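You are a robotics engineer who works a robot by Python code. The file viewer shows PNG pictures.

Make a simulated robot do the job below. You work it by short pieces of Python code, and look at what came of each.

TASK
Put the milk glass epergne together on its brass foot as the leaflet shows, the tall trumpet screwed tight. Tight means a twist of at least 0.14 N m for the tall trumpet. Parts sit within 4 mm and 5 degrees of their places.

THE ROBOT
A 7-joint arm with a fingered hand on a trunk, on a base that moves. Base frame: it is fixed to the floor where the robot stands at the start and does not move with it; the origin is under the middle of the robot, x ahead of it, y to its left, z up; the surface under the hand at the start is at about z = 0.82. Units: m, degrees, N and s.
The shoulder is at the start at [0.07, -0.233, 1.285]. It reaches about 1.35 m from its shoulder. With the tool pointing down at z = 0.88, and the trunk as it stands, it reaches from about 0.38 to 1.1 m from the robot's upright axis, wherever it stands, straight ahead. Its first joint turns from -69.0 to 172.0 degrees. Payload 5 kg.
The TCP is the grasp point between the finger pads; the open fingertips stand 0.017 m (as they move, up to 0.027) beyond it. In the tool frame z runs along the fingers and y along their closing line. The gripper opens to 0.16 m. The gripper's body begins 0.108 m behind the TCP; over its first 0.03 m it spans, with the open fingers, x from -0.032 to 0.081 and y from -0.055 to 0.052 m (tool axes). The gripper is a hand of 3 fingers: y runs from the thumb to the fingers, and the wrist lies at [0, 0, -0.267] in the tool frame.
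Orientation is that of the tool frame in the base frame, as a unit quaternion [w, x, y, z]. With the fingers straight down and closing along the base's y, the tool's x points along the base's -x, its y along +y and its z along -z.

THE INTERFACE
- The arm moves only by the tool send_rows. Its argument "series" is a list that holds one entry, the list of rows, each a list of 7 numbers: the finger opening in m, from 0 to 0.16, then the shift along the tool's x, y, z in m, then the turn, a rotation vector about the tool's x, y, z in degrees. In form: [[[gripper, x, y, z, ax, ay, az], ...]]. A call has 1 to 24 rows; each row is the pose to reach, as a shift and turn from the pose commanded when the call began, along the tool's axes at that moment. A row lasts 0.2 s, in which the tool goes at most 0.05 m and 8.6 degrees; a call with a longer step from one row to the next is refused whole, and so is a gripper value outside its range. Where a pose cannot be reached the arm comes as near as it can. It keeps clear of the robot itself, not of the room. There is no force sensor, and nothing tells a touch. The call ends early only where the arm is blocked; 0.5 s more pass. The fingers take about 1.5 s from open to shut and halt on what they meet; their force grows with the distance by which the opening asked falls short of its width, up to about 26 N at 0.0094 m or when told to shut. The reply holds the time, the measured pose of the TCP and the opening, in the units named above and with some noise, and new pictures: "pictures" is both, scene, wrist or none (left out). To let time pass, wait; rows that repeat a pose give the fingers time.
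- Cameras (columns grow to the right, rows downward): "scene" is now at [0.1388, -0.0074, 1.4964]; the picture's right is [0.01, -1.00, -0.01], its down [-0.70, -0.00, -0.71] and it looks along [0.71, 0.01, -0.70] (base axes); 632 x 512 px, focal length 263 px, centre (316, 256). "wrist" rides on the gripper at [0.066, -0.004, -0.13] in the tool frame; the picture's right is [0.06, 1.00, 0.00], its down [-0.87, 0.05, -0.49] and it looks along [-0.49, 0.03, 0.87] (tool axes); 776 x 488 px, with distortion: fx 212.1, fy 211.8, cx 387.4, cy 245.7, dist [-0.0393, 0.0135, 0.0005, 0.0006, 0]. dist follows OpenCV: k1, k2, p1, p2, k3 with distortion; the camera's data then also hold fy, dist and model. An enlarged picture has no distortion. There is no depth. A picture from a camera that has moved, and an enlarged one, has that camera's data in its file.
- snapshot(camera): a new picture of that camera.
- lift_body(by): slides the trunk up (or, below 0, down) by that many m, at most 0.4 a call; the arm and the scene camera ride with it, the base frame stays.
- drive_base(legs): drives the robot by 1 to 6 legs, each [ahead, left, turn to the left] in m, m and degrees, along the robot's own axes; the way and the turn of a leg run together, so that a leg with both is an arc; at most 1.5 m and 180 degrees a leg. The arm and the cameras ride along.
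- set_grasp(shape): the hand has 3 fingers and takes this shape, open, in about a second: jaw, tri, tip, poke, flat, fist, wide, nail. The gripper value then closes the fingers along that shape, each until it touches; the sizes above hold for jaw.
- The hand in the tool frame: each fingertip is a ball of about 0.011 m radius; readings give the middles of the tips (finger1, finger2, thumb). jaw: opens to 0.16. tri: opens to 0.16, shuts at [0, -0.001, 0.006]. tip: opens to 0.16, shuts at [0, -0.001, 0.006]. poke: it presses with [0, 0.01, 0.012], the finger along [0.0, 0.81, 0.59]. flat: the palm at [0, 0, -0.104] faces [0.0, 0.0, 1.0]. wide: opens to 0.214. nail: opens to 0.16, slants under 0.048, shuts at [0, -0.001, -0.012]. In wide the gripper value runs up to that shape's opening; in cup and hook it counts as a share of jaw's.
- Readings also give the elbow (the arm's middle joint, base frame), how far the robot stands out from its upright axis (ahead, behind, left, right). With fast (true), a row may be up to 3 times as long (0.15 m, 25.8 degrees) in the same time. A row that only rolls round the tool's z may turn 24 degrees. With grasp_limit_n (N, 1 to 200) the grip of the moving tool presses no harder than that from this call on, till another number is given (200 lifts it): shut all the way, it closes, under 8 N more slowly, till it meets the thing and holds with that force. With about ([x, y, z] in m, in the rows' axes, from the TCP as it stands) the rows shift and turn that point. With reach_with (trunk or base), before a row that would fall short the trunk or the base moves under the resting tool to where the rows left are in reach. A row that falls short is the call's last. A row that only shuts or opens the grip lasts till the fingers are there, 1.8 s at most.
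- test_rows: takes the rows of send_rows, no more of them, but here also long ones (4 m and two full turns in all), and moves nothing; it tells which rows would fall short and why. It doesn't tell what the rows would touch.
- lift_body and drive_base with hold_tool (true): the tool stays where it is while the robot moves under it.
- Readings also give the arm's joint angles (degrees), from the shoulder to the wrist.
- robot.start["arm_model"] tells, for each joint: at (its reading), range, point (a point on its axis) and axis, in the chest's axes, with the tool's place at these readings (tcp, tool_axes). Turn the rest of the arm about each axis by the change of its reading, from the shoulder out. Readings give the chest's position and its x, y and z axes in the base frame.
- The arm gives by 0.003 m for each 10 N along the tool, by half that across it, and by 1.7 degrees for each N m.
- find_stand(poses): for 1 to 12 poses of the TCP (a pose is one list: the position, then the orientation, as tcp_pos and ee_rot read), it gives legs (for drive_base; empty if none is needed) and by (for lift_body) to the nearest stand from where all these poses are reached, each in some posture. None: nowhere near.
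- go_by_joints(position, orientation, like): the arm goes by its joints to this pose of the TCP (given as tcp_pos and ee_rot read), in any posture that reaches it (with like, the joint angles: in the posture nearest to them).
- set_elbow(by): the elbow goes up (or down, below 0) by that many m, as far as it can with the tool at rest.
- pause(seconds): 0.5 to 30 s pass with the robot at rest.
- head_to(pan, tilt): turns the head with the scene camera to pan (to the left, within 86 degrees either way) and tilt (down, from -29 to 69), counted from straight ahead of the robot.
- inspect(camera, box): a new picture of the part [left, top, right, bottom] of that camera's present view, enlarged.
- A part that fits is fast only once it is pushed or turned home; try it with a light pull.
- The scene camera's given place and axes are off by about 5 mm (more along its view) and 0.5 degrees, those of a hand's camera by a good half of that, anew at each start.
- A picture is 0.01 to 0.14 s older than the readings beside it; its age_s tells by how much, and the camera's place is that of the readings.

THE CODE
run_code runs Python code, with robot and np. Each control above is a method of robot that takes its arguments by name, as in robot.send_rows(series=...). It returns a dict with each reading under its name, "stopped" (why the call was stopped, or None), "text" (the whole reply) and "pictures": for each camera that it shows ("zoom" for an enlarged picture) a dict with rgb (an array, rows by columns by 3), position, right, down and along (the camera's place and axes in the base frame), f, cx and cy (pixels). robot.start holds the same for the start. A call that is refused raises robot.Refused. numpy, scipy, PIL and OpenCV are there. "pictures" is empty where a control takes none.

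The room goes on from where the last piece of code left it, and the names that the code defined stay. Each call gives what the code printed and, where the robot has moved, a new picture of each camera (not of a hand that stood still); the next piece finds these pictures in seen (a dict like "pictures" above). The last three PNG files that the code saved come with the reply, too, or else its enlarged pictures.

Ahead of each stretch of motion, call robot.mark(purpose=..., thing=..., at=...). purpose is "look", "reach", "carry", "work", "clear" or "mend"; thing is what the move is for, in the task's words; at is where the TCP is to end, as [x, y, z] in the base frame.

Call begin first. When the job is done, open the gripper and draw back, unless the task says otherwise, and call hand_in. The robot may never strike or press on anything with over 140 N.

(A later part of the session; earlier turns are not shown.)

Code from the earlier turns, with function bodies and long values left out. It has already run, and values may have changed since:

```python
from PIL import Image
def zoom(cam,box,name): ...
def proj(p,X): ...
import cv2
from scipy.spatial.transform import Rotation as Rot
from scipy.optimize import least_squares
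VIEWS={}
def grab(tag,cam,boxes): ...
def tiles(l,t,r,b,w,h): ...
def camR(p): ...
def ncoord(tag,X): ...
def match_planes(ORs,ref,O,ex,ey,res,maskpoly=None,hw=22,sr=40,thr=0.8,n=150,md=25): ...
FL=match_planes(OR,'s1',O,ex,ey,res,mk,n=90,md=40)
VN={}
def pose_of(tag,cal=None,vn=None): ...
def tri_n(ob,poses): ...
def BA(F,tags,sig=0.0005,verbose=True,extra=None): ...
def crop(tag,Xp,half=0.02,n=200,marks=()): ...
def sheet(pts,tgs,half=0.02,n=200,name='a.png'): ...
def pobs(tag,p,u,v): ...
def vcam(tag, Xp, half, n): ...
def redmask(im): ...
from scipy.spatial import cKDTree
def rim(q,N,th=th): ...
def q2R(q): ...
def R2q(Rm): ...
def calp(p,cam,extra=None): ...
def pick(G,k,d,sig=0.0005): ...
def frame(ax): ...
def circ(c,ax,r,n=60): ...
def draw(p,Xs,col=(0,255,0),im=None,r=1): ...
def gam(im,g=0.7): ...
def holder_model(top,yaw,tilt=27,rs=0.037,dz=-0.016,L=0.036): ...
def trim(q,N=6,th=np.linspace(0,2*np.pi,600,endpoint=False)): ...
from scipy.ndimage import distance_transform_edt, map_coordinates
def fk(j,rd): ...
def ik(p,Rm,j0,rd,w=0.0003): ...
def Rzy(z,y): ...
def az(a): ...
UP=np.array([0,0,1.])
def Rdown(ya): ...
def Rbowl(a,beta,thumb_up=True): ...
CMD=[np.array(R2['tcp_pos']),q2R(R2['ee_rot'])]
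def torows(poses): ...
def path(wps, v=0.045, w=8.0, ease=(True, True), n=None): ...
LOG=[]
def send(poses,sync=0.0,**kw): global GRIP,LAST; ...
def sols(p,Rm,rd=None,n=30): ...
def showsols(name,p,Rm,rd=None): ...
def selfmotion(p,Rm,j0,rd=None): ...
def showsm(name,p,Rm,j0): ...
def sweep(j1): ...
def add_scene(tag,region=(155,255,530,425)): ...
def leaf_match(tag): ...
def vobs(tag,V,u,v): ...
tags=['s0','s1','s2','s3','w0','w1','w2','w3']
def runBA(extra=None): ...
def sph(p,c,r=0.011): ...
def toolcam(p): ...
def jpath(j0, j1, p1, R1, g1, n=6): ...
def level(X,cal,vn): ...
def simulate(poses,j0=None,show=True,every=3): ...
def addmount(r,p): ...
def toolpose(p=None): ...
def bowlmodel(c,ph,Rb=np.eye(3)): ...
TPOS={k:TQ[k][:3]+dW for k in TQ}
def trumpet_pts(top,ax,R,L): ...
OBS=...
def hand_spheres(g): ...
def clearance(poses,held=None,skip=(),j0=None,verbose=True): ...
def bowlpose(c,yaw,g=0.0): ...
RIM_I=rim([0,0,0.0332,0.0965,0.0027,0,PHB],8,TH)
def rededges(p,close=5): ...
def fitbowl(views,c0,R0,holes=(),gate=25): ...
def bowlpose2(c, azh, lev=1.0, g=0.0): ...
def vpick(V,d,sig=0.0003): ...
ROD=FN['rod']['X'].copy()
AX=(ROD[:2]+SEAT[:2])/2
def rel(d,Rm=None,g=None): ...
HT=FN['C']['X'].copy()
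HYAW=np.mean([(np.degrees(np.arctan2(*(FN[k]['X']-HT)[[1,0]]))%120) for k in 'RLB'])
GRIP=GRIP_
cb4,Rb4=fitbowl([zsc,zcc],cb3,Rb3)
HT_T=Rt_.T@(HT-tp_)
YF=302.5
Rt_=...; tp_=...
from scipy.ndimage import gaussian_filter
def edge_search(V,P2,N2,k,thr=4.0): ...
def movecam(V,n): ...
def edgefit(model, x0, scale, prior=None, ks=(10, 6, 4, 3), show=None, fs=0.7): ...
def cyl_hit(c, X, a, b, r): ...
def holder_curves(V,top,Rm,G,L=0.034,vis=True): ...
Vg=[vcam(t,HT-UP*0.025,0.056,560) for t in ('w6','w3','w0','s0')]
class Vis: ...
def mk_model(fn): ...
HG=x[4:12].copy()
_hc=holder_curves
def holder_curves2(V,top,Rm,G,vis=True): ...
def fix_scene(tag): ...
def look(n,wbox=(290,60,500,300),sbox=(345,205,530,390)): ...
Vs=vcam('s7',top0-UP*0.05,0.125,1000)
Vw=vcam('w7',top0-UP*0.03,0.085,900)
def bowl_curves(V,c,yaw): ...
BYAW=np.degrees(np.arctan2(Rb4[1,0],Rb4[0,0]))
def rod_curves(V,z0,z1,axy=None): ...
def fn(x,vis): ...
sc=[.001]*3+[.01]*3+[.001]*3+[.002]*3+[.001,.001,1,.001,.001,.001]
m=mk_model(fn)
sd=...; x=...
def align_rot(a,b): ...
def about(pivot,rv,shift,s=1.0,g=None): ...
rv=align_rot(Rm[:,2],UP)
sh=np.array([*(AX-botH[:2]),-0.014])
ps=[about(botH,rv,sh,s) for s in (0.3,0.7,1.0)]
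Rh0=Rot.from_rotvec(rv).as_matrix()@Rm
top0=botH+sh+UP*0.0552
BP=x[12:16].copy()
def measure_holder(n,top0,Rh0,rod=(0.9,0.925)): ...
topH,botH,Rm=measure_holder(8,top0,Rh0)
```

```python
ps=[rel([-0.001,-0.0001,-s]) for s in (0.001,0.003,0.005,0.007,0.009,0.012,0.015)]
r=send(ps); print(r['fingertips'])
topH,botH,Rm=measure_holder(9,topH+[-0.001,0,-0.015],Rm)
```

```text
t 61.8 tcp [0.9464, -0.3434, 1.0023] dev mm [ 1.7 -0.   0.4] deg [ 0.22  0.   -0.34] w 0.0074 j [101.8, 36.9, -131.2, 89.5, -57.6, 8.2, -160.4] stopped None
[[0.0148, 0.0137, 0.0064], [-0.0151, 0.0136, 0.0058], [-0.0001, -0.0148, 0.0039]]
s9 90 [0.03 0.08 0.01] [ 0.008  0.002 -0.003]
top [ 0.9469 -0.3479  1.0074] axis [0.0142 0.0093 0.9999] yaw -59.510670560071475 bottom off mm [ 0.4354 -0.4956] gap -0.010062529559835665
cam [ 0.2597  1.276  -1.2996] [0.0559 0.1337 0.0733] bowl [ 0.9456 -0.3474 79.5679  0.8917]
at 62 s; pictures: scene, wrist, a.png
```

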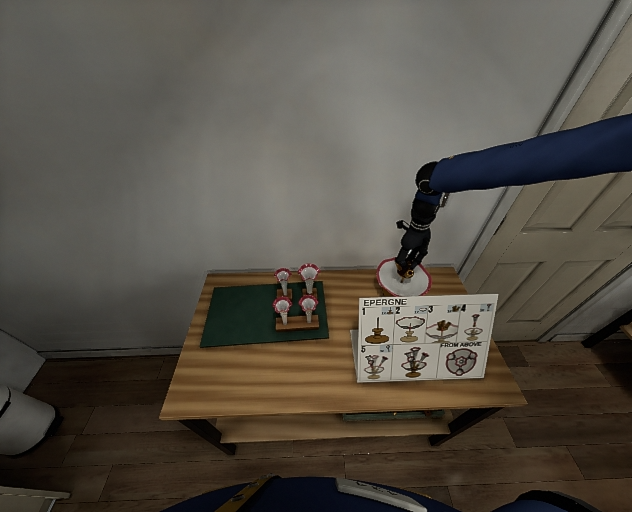

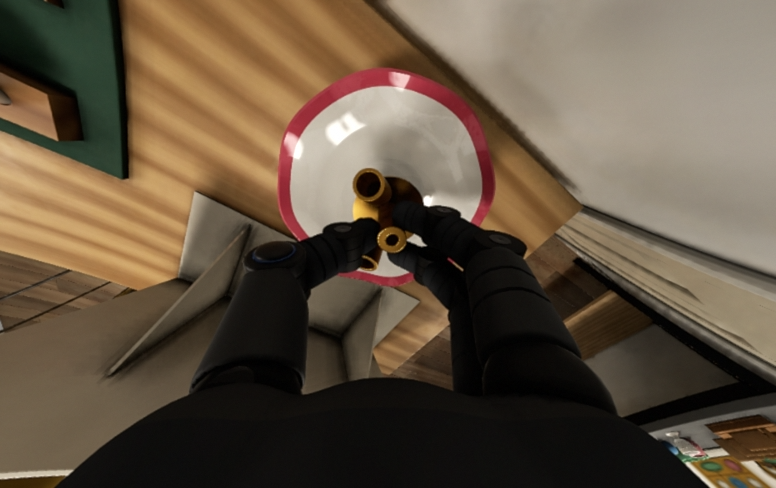

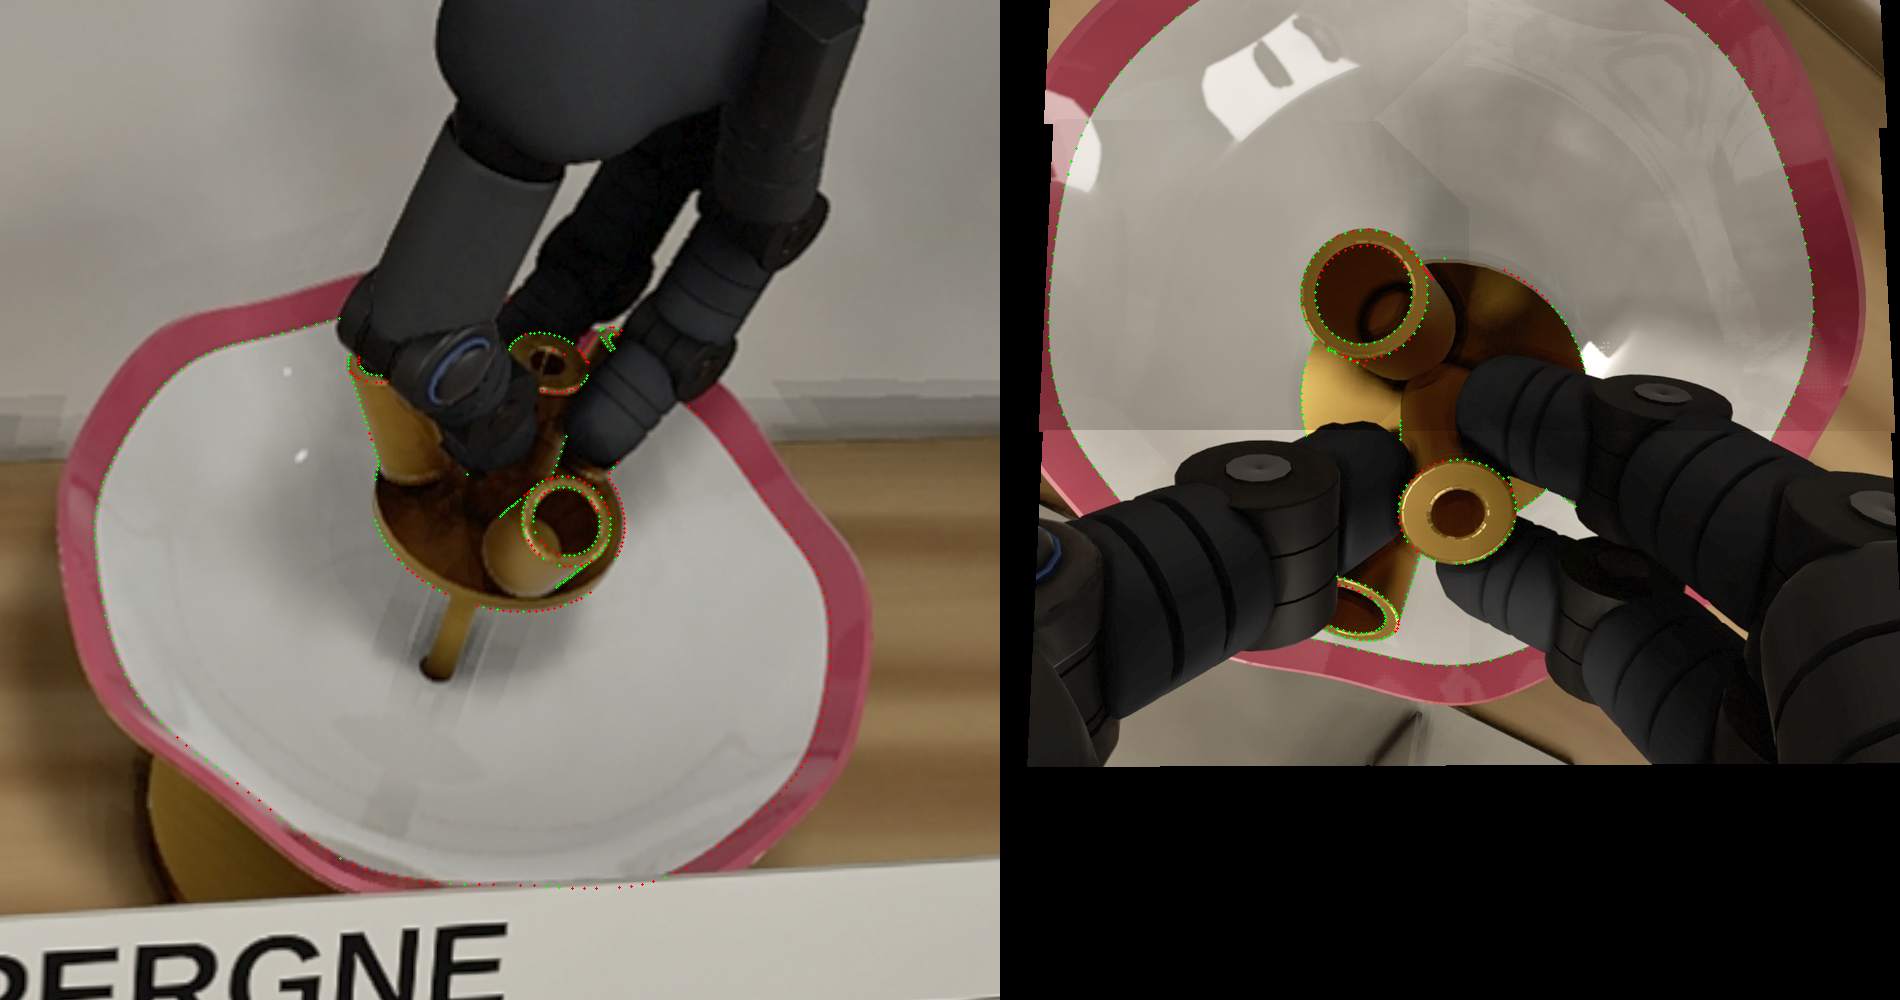

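```python
ps=[rel([-0.0007*min(1,s/0.02),0,-s]) for s in (0.004,0.011,0.019,0.028,0.037,0.045,0.051,0.055,0.058,0.0602)]
r=send(ps); print(r['fingertips'])
topH,botH,Rm=measure_holder(10,np.array([*AX,0.9476]),Rm)
```

```text
t 64.1 tcp [0.9441, -0.3437, 0.9412] dev mm [ 0.1 -0.3 -0.5] deg [ 0.22  0.   -0.34] w 0.0074 j [97.0, 35.4, -132.2, 86.3, -53.7, 6.5, -161.0] stopped None
[[0.0148, 0.0137, 0.0064], [-0.015, 0.0125, 0.0065], [-0.0001, -0.0148, 0.0039]]
s10 90 [ 0.06  0.09 -0.02] [0.008 0.001 0.   ]
top [ 0.9453 -0.3481  0.9476] axis [-0.0041  0.0028  1.    ] yaw -59.49971276381944 bottom off mm [-0.1607 -0.3298] gap -0.06992384699660326
cam [-0.1435  0.7473  0.7239] [0.0283 0.0221 0.03  ] bowl [ 0.9455 -0.3474 79.2038  0.8921]
at 64 s; pictures: scene, wrist, a.png
```

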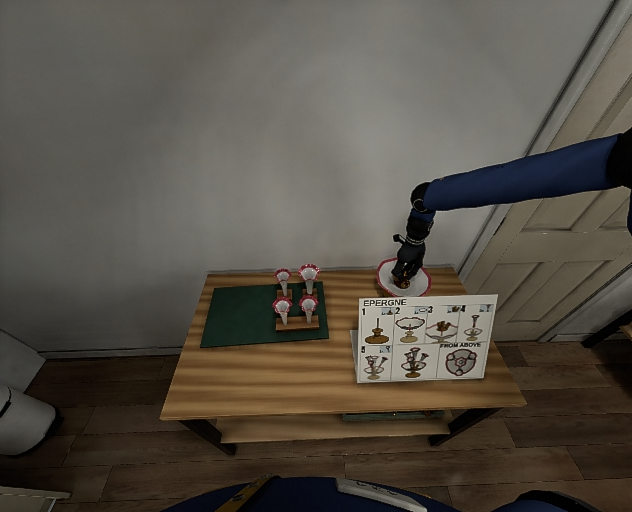

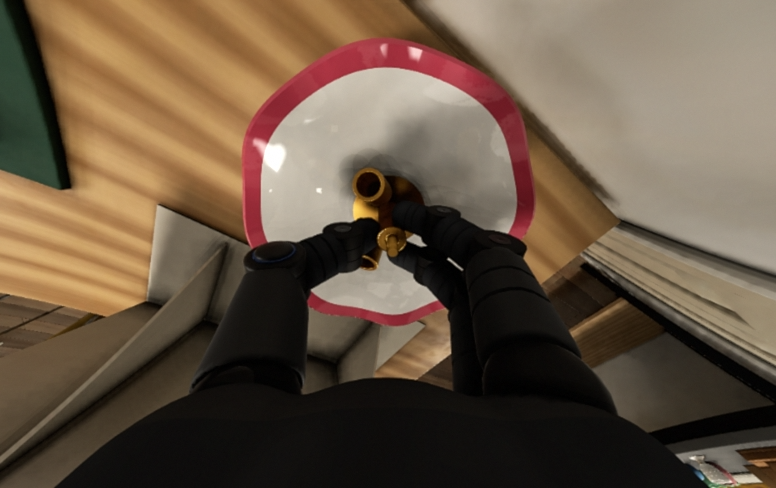

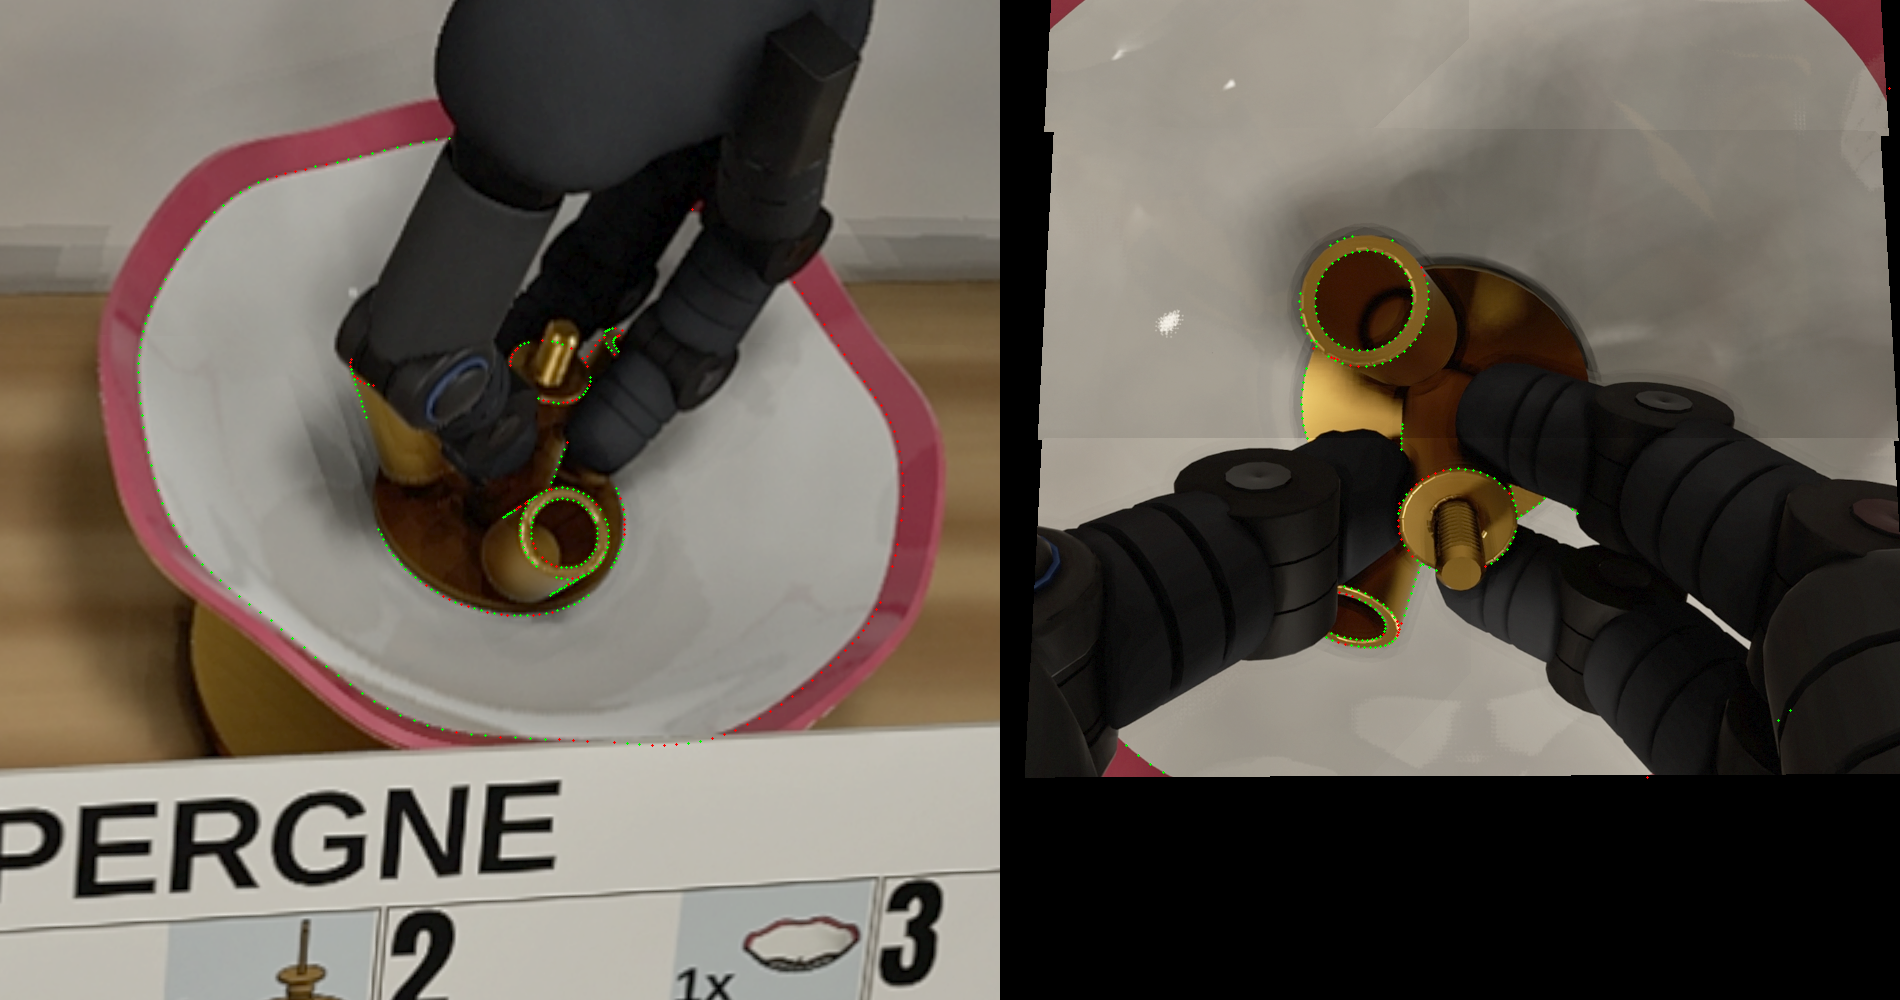

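```python
HTOP=np.array([*AX,topH[2]]); HYF=np.degrees(np.arctan2(Rm[1,0],Rm[0,0]))%360
OBS['holder']=np.vstack(holder_model(HTOP,HYF,27.5,L=0.034))
TH6=np.linspace(0,2*np.pi,240,endpoint=False)
def wave(r,z,dr,dz,ph,th=TH6):
    w=np.cos(6*th-ph); return np.c_[(r+dr*w)*np.cos(th),(r+dr*w)*np.sin(th),z+dz*w]
def contours2(V):
    m=cv2.morphologyEx(redmask(V['rgb']),cv2.MORPH_CLOSE,np.ones((9,9),np.uint8))
    cs,hh=cv2.findContours(m,cv2.RETR_CCOMP,cv2.CHAIN_APPROX_NONE); n=V['rgb'].shape[0]/2
    ins=[c for c in cs if cv2.pointPolygonTest(c,(n,n),False)>0 and cv2.contourArea(c)>3000]; ins.sort(key=cv2.contourArea)
    return ins
TF={}; ims=[]
for k in ['T','FR','FL','BL']:
    V={t:vcam(t,TPOS[k],0.055,440) for t in ['w3','s2','s1','s0']+(['w2'] if k!='T' else [])}
    C={t:contours2(V[t]) for t in V}
    R_=0.041 if k=='T' else 0.032; thd=np.linspace(0,2*np.pi,900,endpoint=False)
    def f(q):
        o=wave(q[3],0,q[4],q[5],q[6],thd)+q[:3]; i=wave(q[7],q[8],q[9],q[10],q[6],thd)+q[:3]; out=[]
        for t in V:
            if len(C[t])==2:
                out.append(cKDTree(proj(V[t],o)).query(C[t][1][::5,0])[0])
                c=C[t][0][::5,0]; c=c if t=='w3' else c[(c[:,1]<215) if t[0]=='s' else (c[:,0]>225)]
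                out.append(cKDTree(proj(V[t],i)).query(c)[0])
        return np.concatenate(out)
    s=least_squares(f,[*TPOS[k],R_,-0.002,0.003,0.24,R_-0.01,-0.011,-0.001,0.001],loss='cauchy',f_scale=1.5,x_scale=[.001]*6+[.1]+[.001]*4); q=s.x; TF[k]=q
    print(k,q,'valley az',np.degrees(q[6])/6,[len(c) for c in C.values()])
    ims.append(np.hstack([draw(V[t],[wave(q[3],0,q[4],q[5],q[6])[::2]+q[:3],wave(q[7],q[8],q[9],q[10],q[6])[::2]+q[:3]]) for t in ['w3','s2','s0']]))
Image.fromarray(np.vstack(ims[:3])).save('a.png')
```

```text
T [ 0.9231  0.0273  0.9812  0.0402 -0.0035  0.004   0.5345  0.0301 -0.0087 -0.0018  0.0022] valley az 5.103833546679481 [2, 2, 2, 2]
FR [ 0.7875  0.0255  0.974   0.0314 -0.0027  0.0039  0.5186  0.0225 -0.0077 -0.0014  0.0024] valley az 4.952554420414739 [2, 2, 2, 2, 2]
FL [ 0.7797  0.1152  0.9737  0.0314 -0.0026  0.0039  0.5224  0.0226 -0.0076 -0.0014  0.0024] valley az 4.988338199673728 [2, 2, 2, 2, 2]
BL [ 0.9142  0.1269  0.9741  0.0312 -0.0026  0.0038  0.5055  0.0227 -0.0077 -0.0015  0.0025] valley az 4.827026971208289 [2, 2, 2, 2, 2]
at 64 s; pictures: a.png
```

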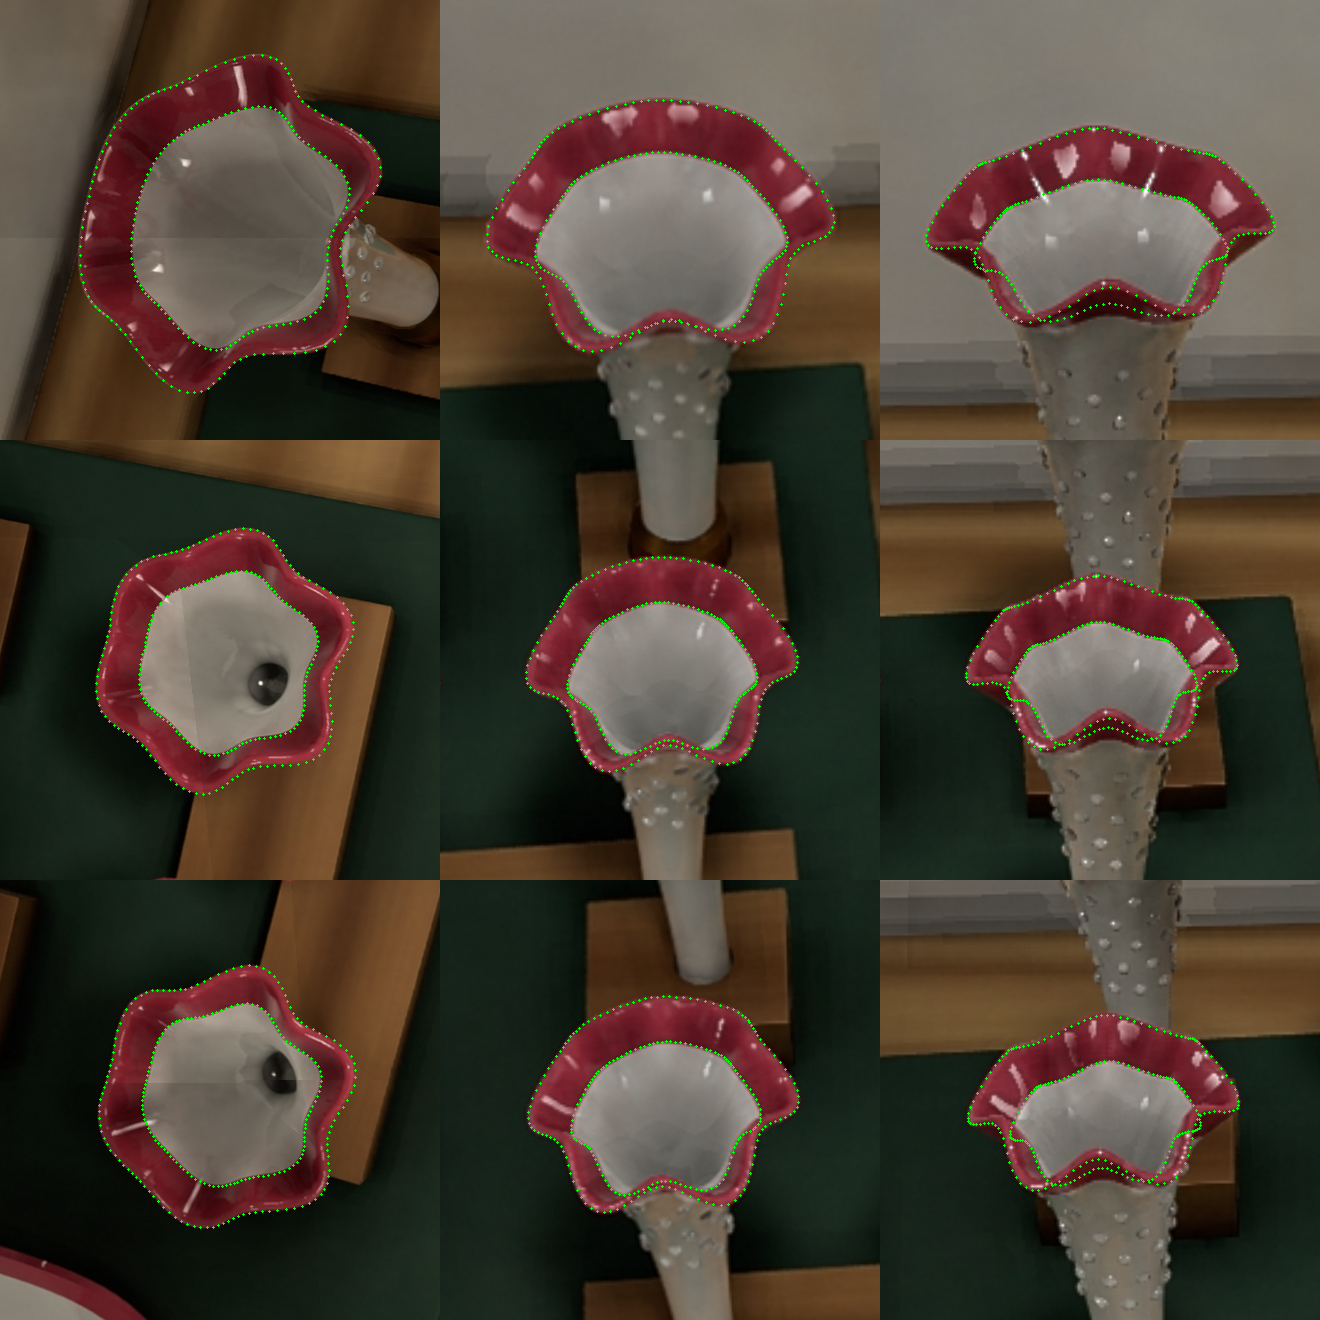

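```python
for k in TF: TPOS[k]=TF[k][:3].copy(); OBS[k]=trumpet_pts(TPOS[k]+[0,0,0.0],UP,0.0437 if k=='T' else 0.034,0.15)
dev=np.mean([np.array(l[2]['tcp_pos'])-l[0] for l in LOG[-4:]],0); drv=np.mean([Rot.from_matrix(q2R(l[2]['ee_rot'])@l[1].T).as_rotvec() for l in LOG[-4:]],0); print(dev,np.degrees(drv))
CMD[0]=CMD[0]+dev; CMD[1]=Rot.from_rotvec(drv).as_matrix()@CMD[1]
p0,R0=CMD[0].copy(),CMD[1].copy()
robot.mark(purpose='clear',thing='brass holder',at=[float(v) for v in p0+UP*0.045])
r=send([(p0,R0,0.021)]+[(p0+UP*s,R0,g) for s,g in ((0.006,0.021),(0.02,0.024),(0.045,0.03))])
RT=Rdown(245); pT=TPOS['T']-UP*0.005
W=[(np.array([0.942,-0.30,1.03]),Rdown(294),0.055),(np.array([0.93,-0.12,1.07]),Rdown(262),0.096),(pT+[0,-0.004,0.055],RT,0.096),(pT+UP*0.025,RT,0.096)]
ps=path(W,v=0.04,w=7,ease=(True,False))+[(pT+UP*s,RT,0.096) for s in (0.012,0.004,0)]
j=clearance(ps); t=robot.test_rows(series=[torows(ps)])['text']; print(t)
```

```text
[ 0.0004 -0.0001 -0.0003] [ 0.112  -0.0136 -0.3416]
t 66.2 tcp [0.9426, -0.3441, 0.9871] dev mm [-1.8 -0.6  0.6] deg [ 0.03 -0.13  0.  ] w 0.0298 j [100.5, 36.7, -131.5, 89.0, -56.4, 7.5, -160.4] stopped None
rows 15 max dj 9.5 err 0.0 end j [  90.   12. -115.   83.  -65.    3.  -84.] | hand-T 4@14, hand-BL 11@14, hand-rod 26@0, hand-holder 36@0, hand-wall 56@3, hand-FR 62@14, hand-bowl 75@0
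every row is in reach
fingertips at the last pose, as now bent (base frame): [[0.924, -0.003, 0.969], [0.897, 0.009, 0.969], [0.933, 0.051, 0.97]]
at 66 s; pictures: scene, wrist
```

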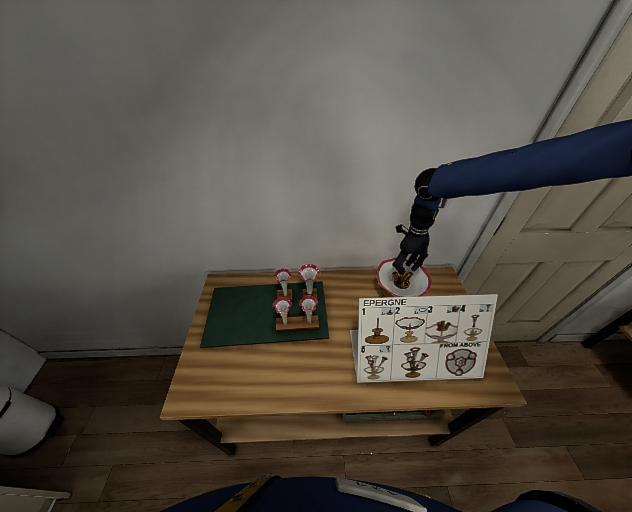

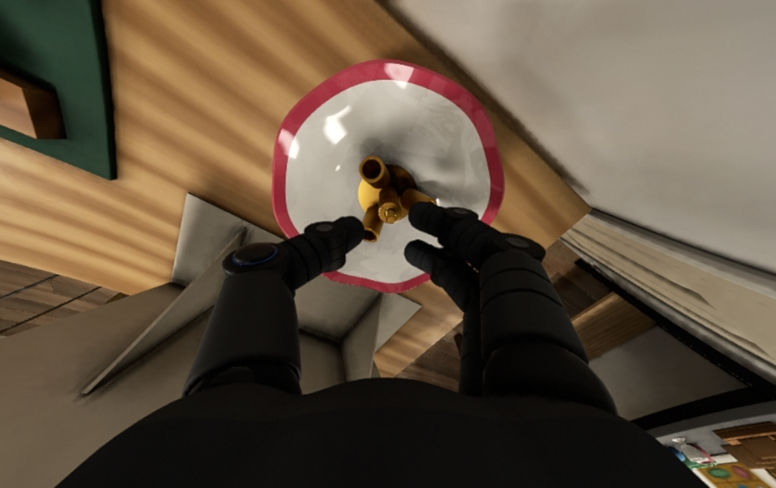

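```python
look(11)
W=[(np.array([0.942,-0.30,1.025]),Rdown(294),0.055),(np.array([0.93,-0.12,1.065]),Rdown(262),0.096),(pT+[0,-0.015,0.058],Rdown(247),0.096),(pT+UP*0.04,RT,0.096)]
ps=path(W,v=0.042,w=7); j=clearance(ps)
robot.mark(purpose='reach',thing='tall trumpet',at=[float(v) for v in pT])
r=send(ps); tp_,Rt_,pc=toolpose(); print(tp_-CMD[0],pc-CMD[0])
grab('w12','wrist',tiles(220,60,600,330,129,81)); add_scene('s12',(255,225,530,390)); fix_scene('s12')
zc=zoom('wrist',[250,110,530,300],'c.png'); zcc=calp(zc,'wrist'); q=TF['T']
mod=[wave(q[3],0,q[4],q[5],q[6])[::2]+q[:3],wave(q[7],q[8],q[9],q[10],q[6])[::2]+q[:3]]
Image.fromarray(draw(zcc,mod,im=gam(zc['rgb']))).save('c.png')
```

```text
s11 90 [-0.02  0.11 -0.13] [ 0.004  0.003 -0.002]
rows 12 max dj 9.4 err 0.0 end j [  93.   13. -114.   85.  -67.    5.  -83.] | hand-T 22@11, hand-rod 25@0, hand-BL 31@11, hand-holder 35@0, hand-wall 55@3, hand-FR 71@11, hand-bowl 74@0
t 69.1 tcp [0.9234, 0.026, 1.0149] dev mm [ 0.3 -1.3 -1.3] deg [-0.29  0.3  -0.07] w 0.0944 j [92.4, 12.9, -113.7, 85.2, -67.4, 4.1, -82.4] stopped None
[-0.0004 -0.0014 -0.0012] [-0.0012 -0.0016 -0.0011]
s12 90 [-0.06  0.12 -0.03] [ 0.007  0.005 -0.   ]
at 69 s; pictures: scene, wrist, c.png
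```

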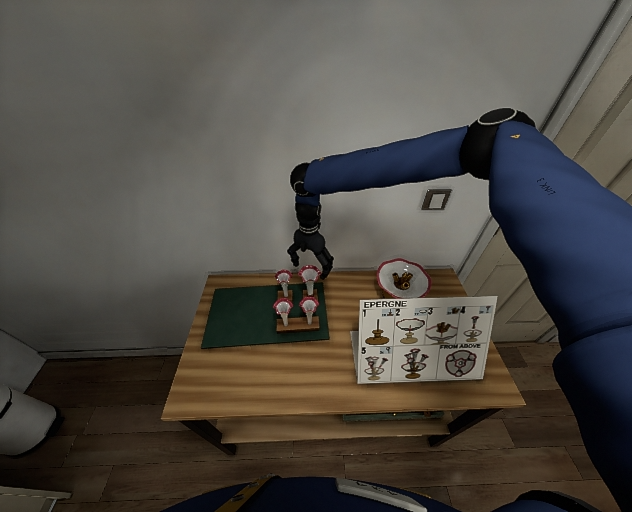

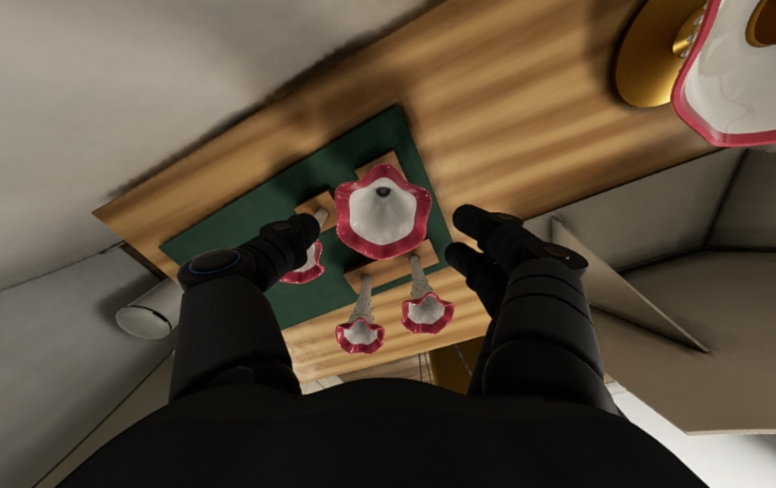

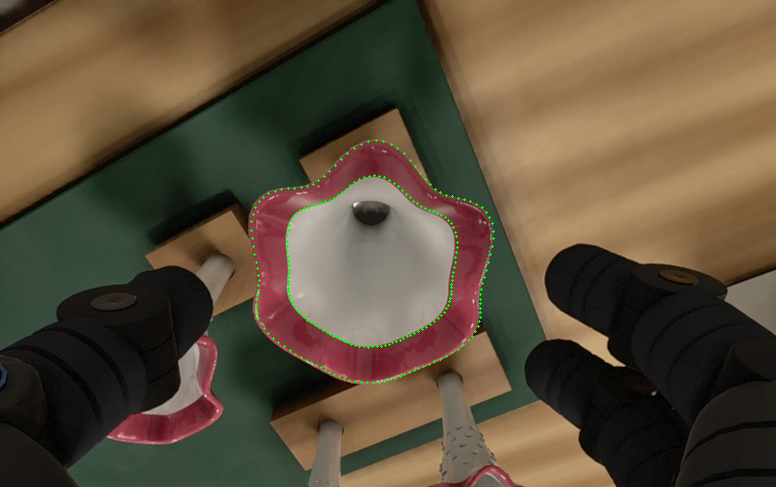

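```python
CMD[0]=CMD[0]+0.7*(tp_-CMD[0])
ps=[(pT+UP*s,RT,0.096) for s in (0.033,0.02,0.009,0.003,0)]
r=send(ps)
r=send([(pT,RT,0.0)],grasp_limit_n=10); print(r['fingertips'])
tp_,Rt_,pc=toolpose()
zc=zoom('wrist',[250,110,530,320],'c.png'); zcc=calp(zc,'wrist')
Image.fromarray(draw(zcc,mod,im=gam(zc['rgb']))).save('c.png')
zs_=zoom('scene',[265,235,350,310],'b.png'); zsc=calp(zs_,'scene'); Image.fromarray(draw(zsc,mod,im=gam(zs_['rgb']),r=0)).save('b.png')
```

```text
t 70.3 tcp [0.9212, 0.0269, 0.9744] dev mm [-1.9 -0.4 -1.8] deg [-0.29  0.3   0.04] w 0.0944 j [89.8, 12.1, -114.8, 83.0, -65.6, 2.5, -83.6] stopped None
t 72.6 tcp [0.9213, 0.0268, 0.9742] dev mm [-1.8 -0.5 -2. ] deg [-0.29  0.3   0.04] w 0.0602 j [89.8, 12.1, -114.8, 83.1, -65.6, 2.4, -83.5] stopped None
[[0.0154, 0.0401, 0.0055], [-0.0147, 0.0412, 0.0063], [0.0003, -0.0421, 0.0046]]
at 73 s; pictures: scene, wrist, c.png, b.png
```

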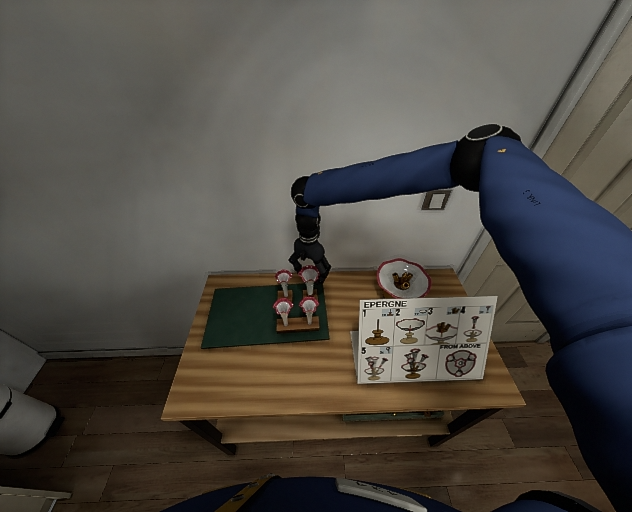

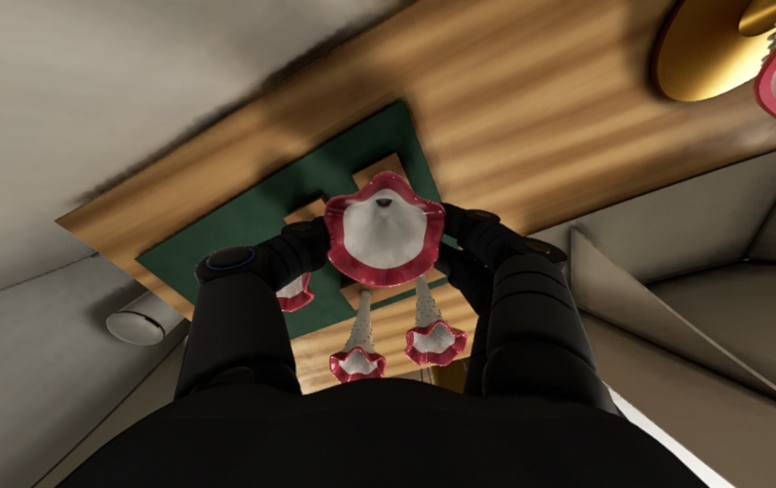

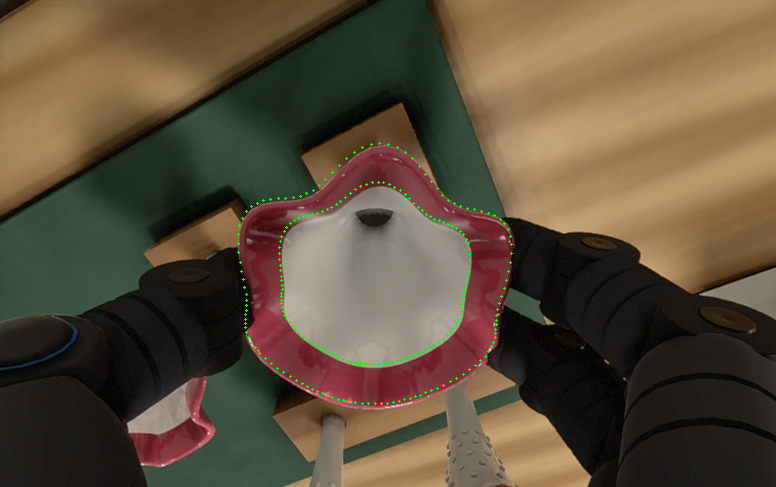

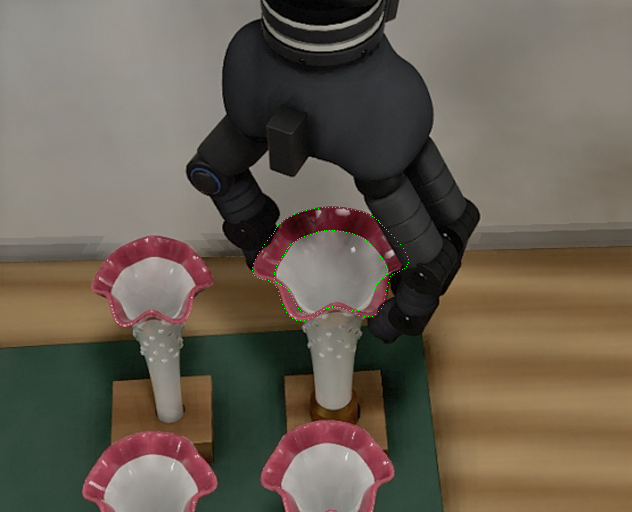

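```python
T_T=Rt_.T@(TPOS['T']-tp_); print(T_T)
held=(trumpet_pts(TPOS['T'],UP,0.0437,0.153)-tp_)@Rt_
CMD[0]=CMD[0]+0.7*(tp_-CMD[0]); p0=CMD[0].copy()
Rf=Rdown(300); pf=np.array([*AX,ROD[2]+0.153+0.022])-Rf@T_T
W=[(p0+UP*0.035,RT,0),(p0+[0.002,-0.03,0.11],Rdown(252),0),(np.array([0.935,-0.16,1.165]),Rdown(275),0),(pf+[-0.002,0.04,0.022],Rdown(296),0),(pf,Rf,0)]
ps=[(p0+UP*s,RT,0) for s in (0.004,0.012)]
c0=CMD[0].copy(); CMD[0]=p0+UP*0.012; ps+=path(W,v=0.032,w=6,ease=(False,True)); CMD[0]=c0
j=clearance(ps,held,skip=('T',)); t=robot.test_rows(series=[torows(ps)])['text']; print(t)
if t.startswith('every') and len(ps)<=24:
    robot.mark(purpose='carry',thing='tall trumpet',at=[float(v) for v in pf-UP*0.03])
    r=send(ps); print(r['fingertips']); del OBS['T']
    tp_,Rt_,pc=toolpose(); look(13,wbox=(270,80,510,320),sbox=(345,180,530,390))
    topT=tp_+Rt_@T_T
    Vs=vcam('s13',topT-UP*0.09,0.11,900); Vw=vcam('w13',topT-UP*0.0,0.085,900)
    Image.fromarray(gam(np.hstack([Vs['rgb'],Vw['rgb']]))).save('a.png')
```

```text
[ 0.0017 -0.0013 -0.0062]
rows 18 max dj 7.0 err 0.0 end j [ 109.   41. -126.   92.  -65.   13. -161.] | held-table 14@0, held-rod 24@17, held-BL 26@0, held-holder 37@17, hand-BL 43@0, hand-wall 54@10, held-FR 60@0, hand-FR 71@0, arm-wall 78@13
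every row is in reach
fingertips at the last pose, as now bent (base frame): [[0.98, -0.375, 1.127], [0.954, -0.391, 1.127], [0.926, -0.312, 1.129]]
t 76.7 tcp [0.9477, -0.3482, 1.1324] dev mm [2.9 1.7 1.3] deg [-0.28  0.16  0.16] w 0.0601 j [109.3, 40.5, -126.6, 92.7, -65.9, 13.1, -160.0] stopped None
[[0.0154, 0.0401, 0.0055], [-0.015, 0.0398, 0.0067], [0.0003, -0.0421, 0.0046]]
s13 90 [ 0.07  0.03 -0.01] [0.006 0.004 0.002]
at 77 s; pictures: scene, wrist, a.png
```

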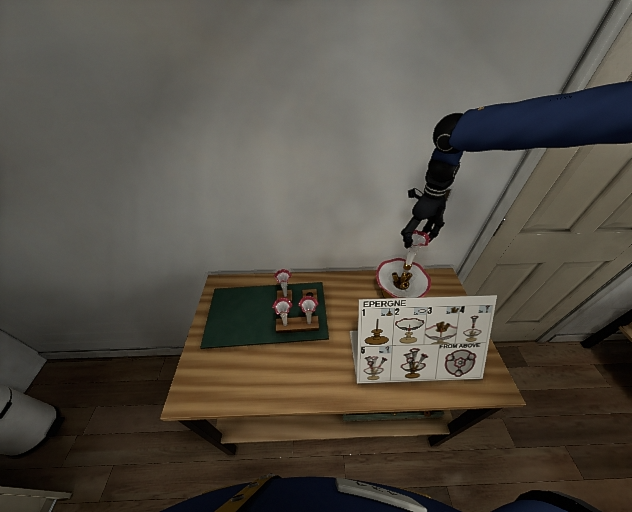

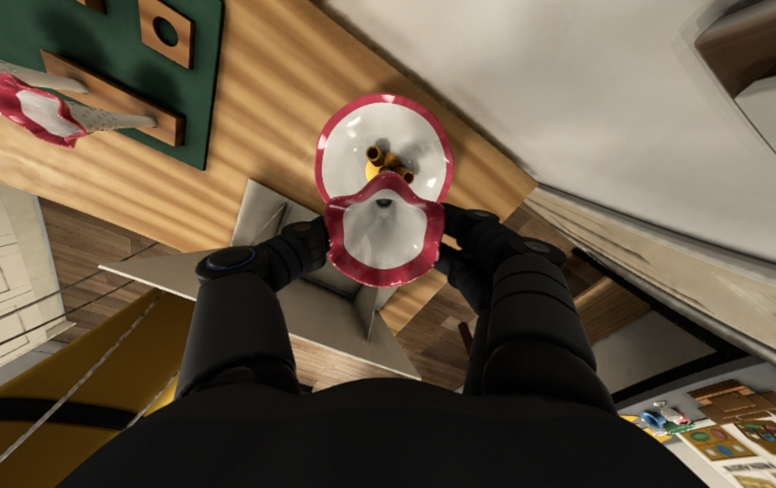

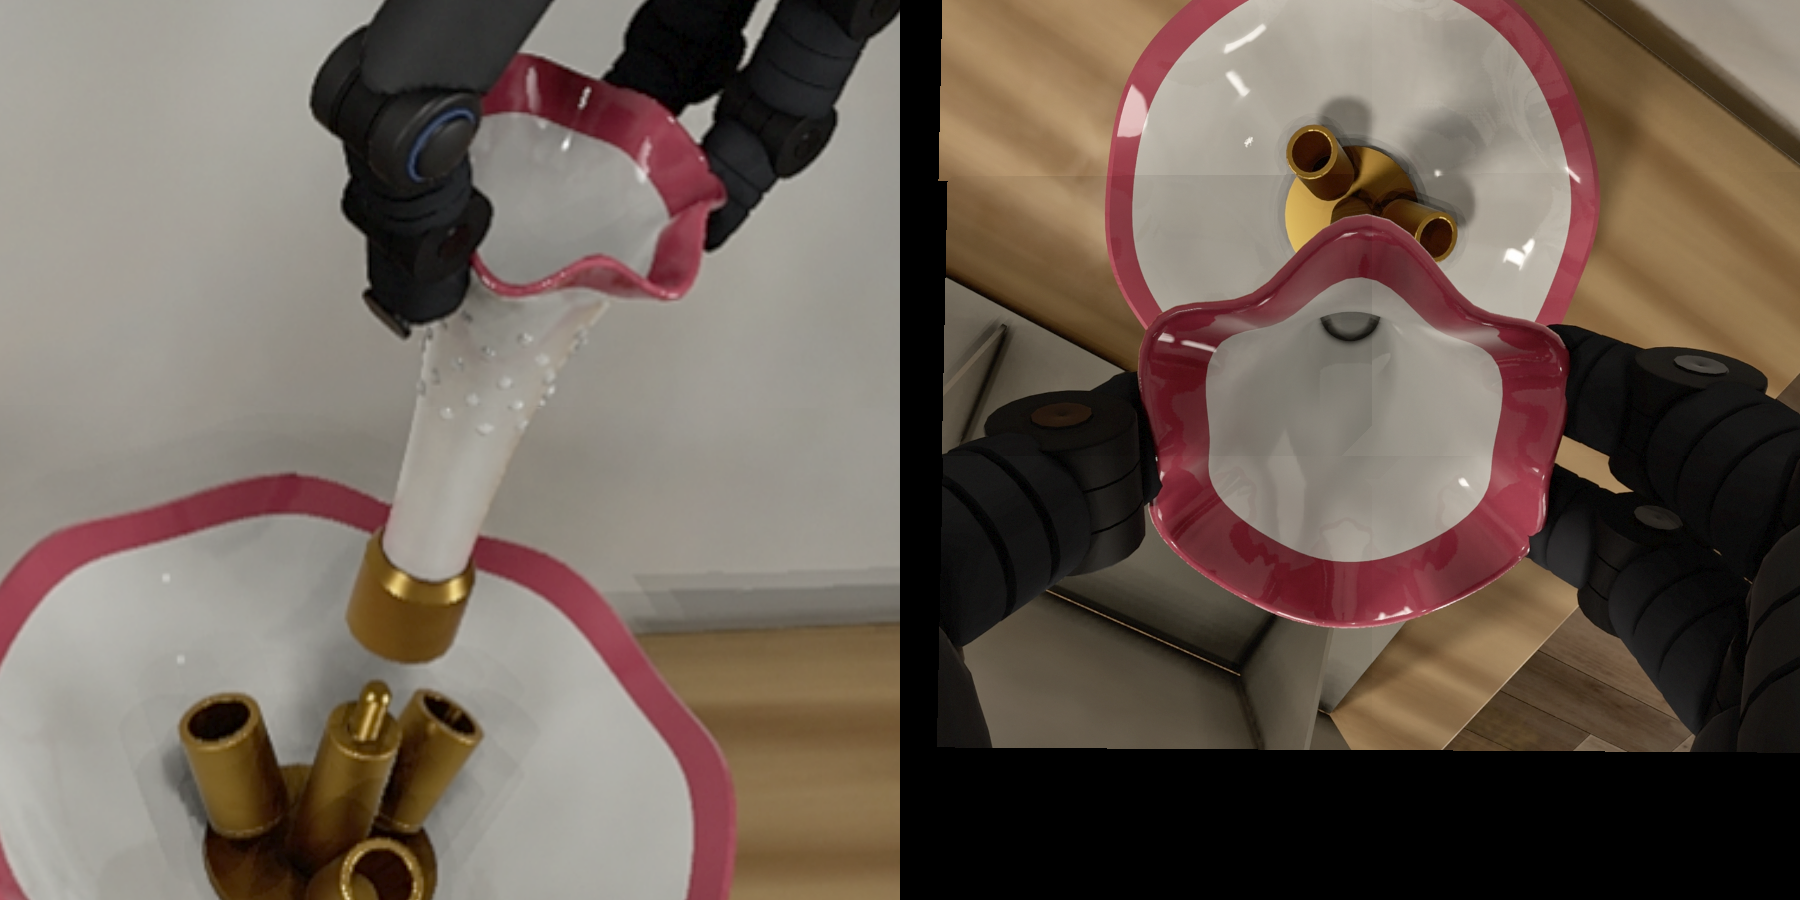

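```python
qT=TF['T']
# shape: outer r,dr,dz | inner r,z,dr,dz | floor r,depth | stem r at ferrule, depth | ferrule r, length
TS=np.array([qT[3],qT[4],qT[5],qT[7],qT[8],qT[9],qT[10],0.0075,0.075,0.0105,0.128,0.014,0.152])
Vr={t:vcam(t,TPOS['T']-UP*(0.07 if t!='w12' else 0.02),0.095 if t!='w12' else 0.06,700) for t in ['w12','w3','s2','s12']}
def tall_curves(V,top,Rm,S,which='oifsb'):
    ax=Rm[:,2]; out=[]; c=V['position']; h=c-top; h-=ax*(h@ax); h/=np.linalg.norm(h)
    Co=top+wave(S[0],0,S[1],S[2],0)@Rm.T; Ci=top+wave(S[3],S[4],S[5],S[6],0)@Rm.T
    steep=((c-top)@ax/np.linalg.norm(c-top))>0.85
    if 'o' in which: out.append((V,Co,None if steep else ((Co-top)@h<0.3*S[0])))
    if 'i' in which: out.append((V,Ci,None if steep else ((Ci-top)@h<0.0)))
    if 'f' in which: C=circ(top-ax*S[8],ax,S[7],60); out.append((V,C,(C-top)@h<-0.25*S[7]))
    if 's' in which: C=circ(top-ax*S[10],ax,S[9],60); out.append((V,C,(C-top)@h>0.2*S[9]))
    if 'b' in which:
        C=circ(top-ax*S[12],ax,S[11],60); out.append((V,C,(C-top)@h>0.2*S[11])); n=np.cross(ax,h)
        for sg in (1,-1): out.append((V,top+sg*n*S[11]-np.linspace(S[12]-0.016,S[12]-0.002,14)[:,None]*ax,None))
    return out
RTr=Rot.from_euler('z',5.0,degrees=True).as_matrix(); RTh=Rt_@RT.T@RTr
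ims=[draw(V,[c for _,c,_ in tall_curves(V,TPOS['T'],RTr,TS)],im=gam(V['rgb']),r=0) for V in Vr.values()]
Image.fromarray(np.vstack([np.hstack(ims[:2]),np.hstack(ims[2:])])).save('a.png')
ims=[draw(V,[c for _,c,_ in tall_curves(V,topT,RTh,TS)],im=gam(V['rgb']),r=1) for V in (Vs,Vw)]
Image.fromarray(np.hstack(ims)).save('b.png')
```

```text
at 77 s; pictures: a.png, b.png
```

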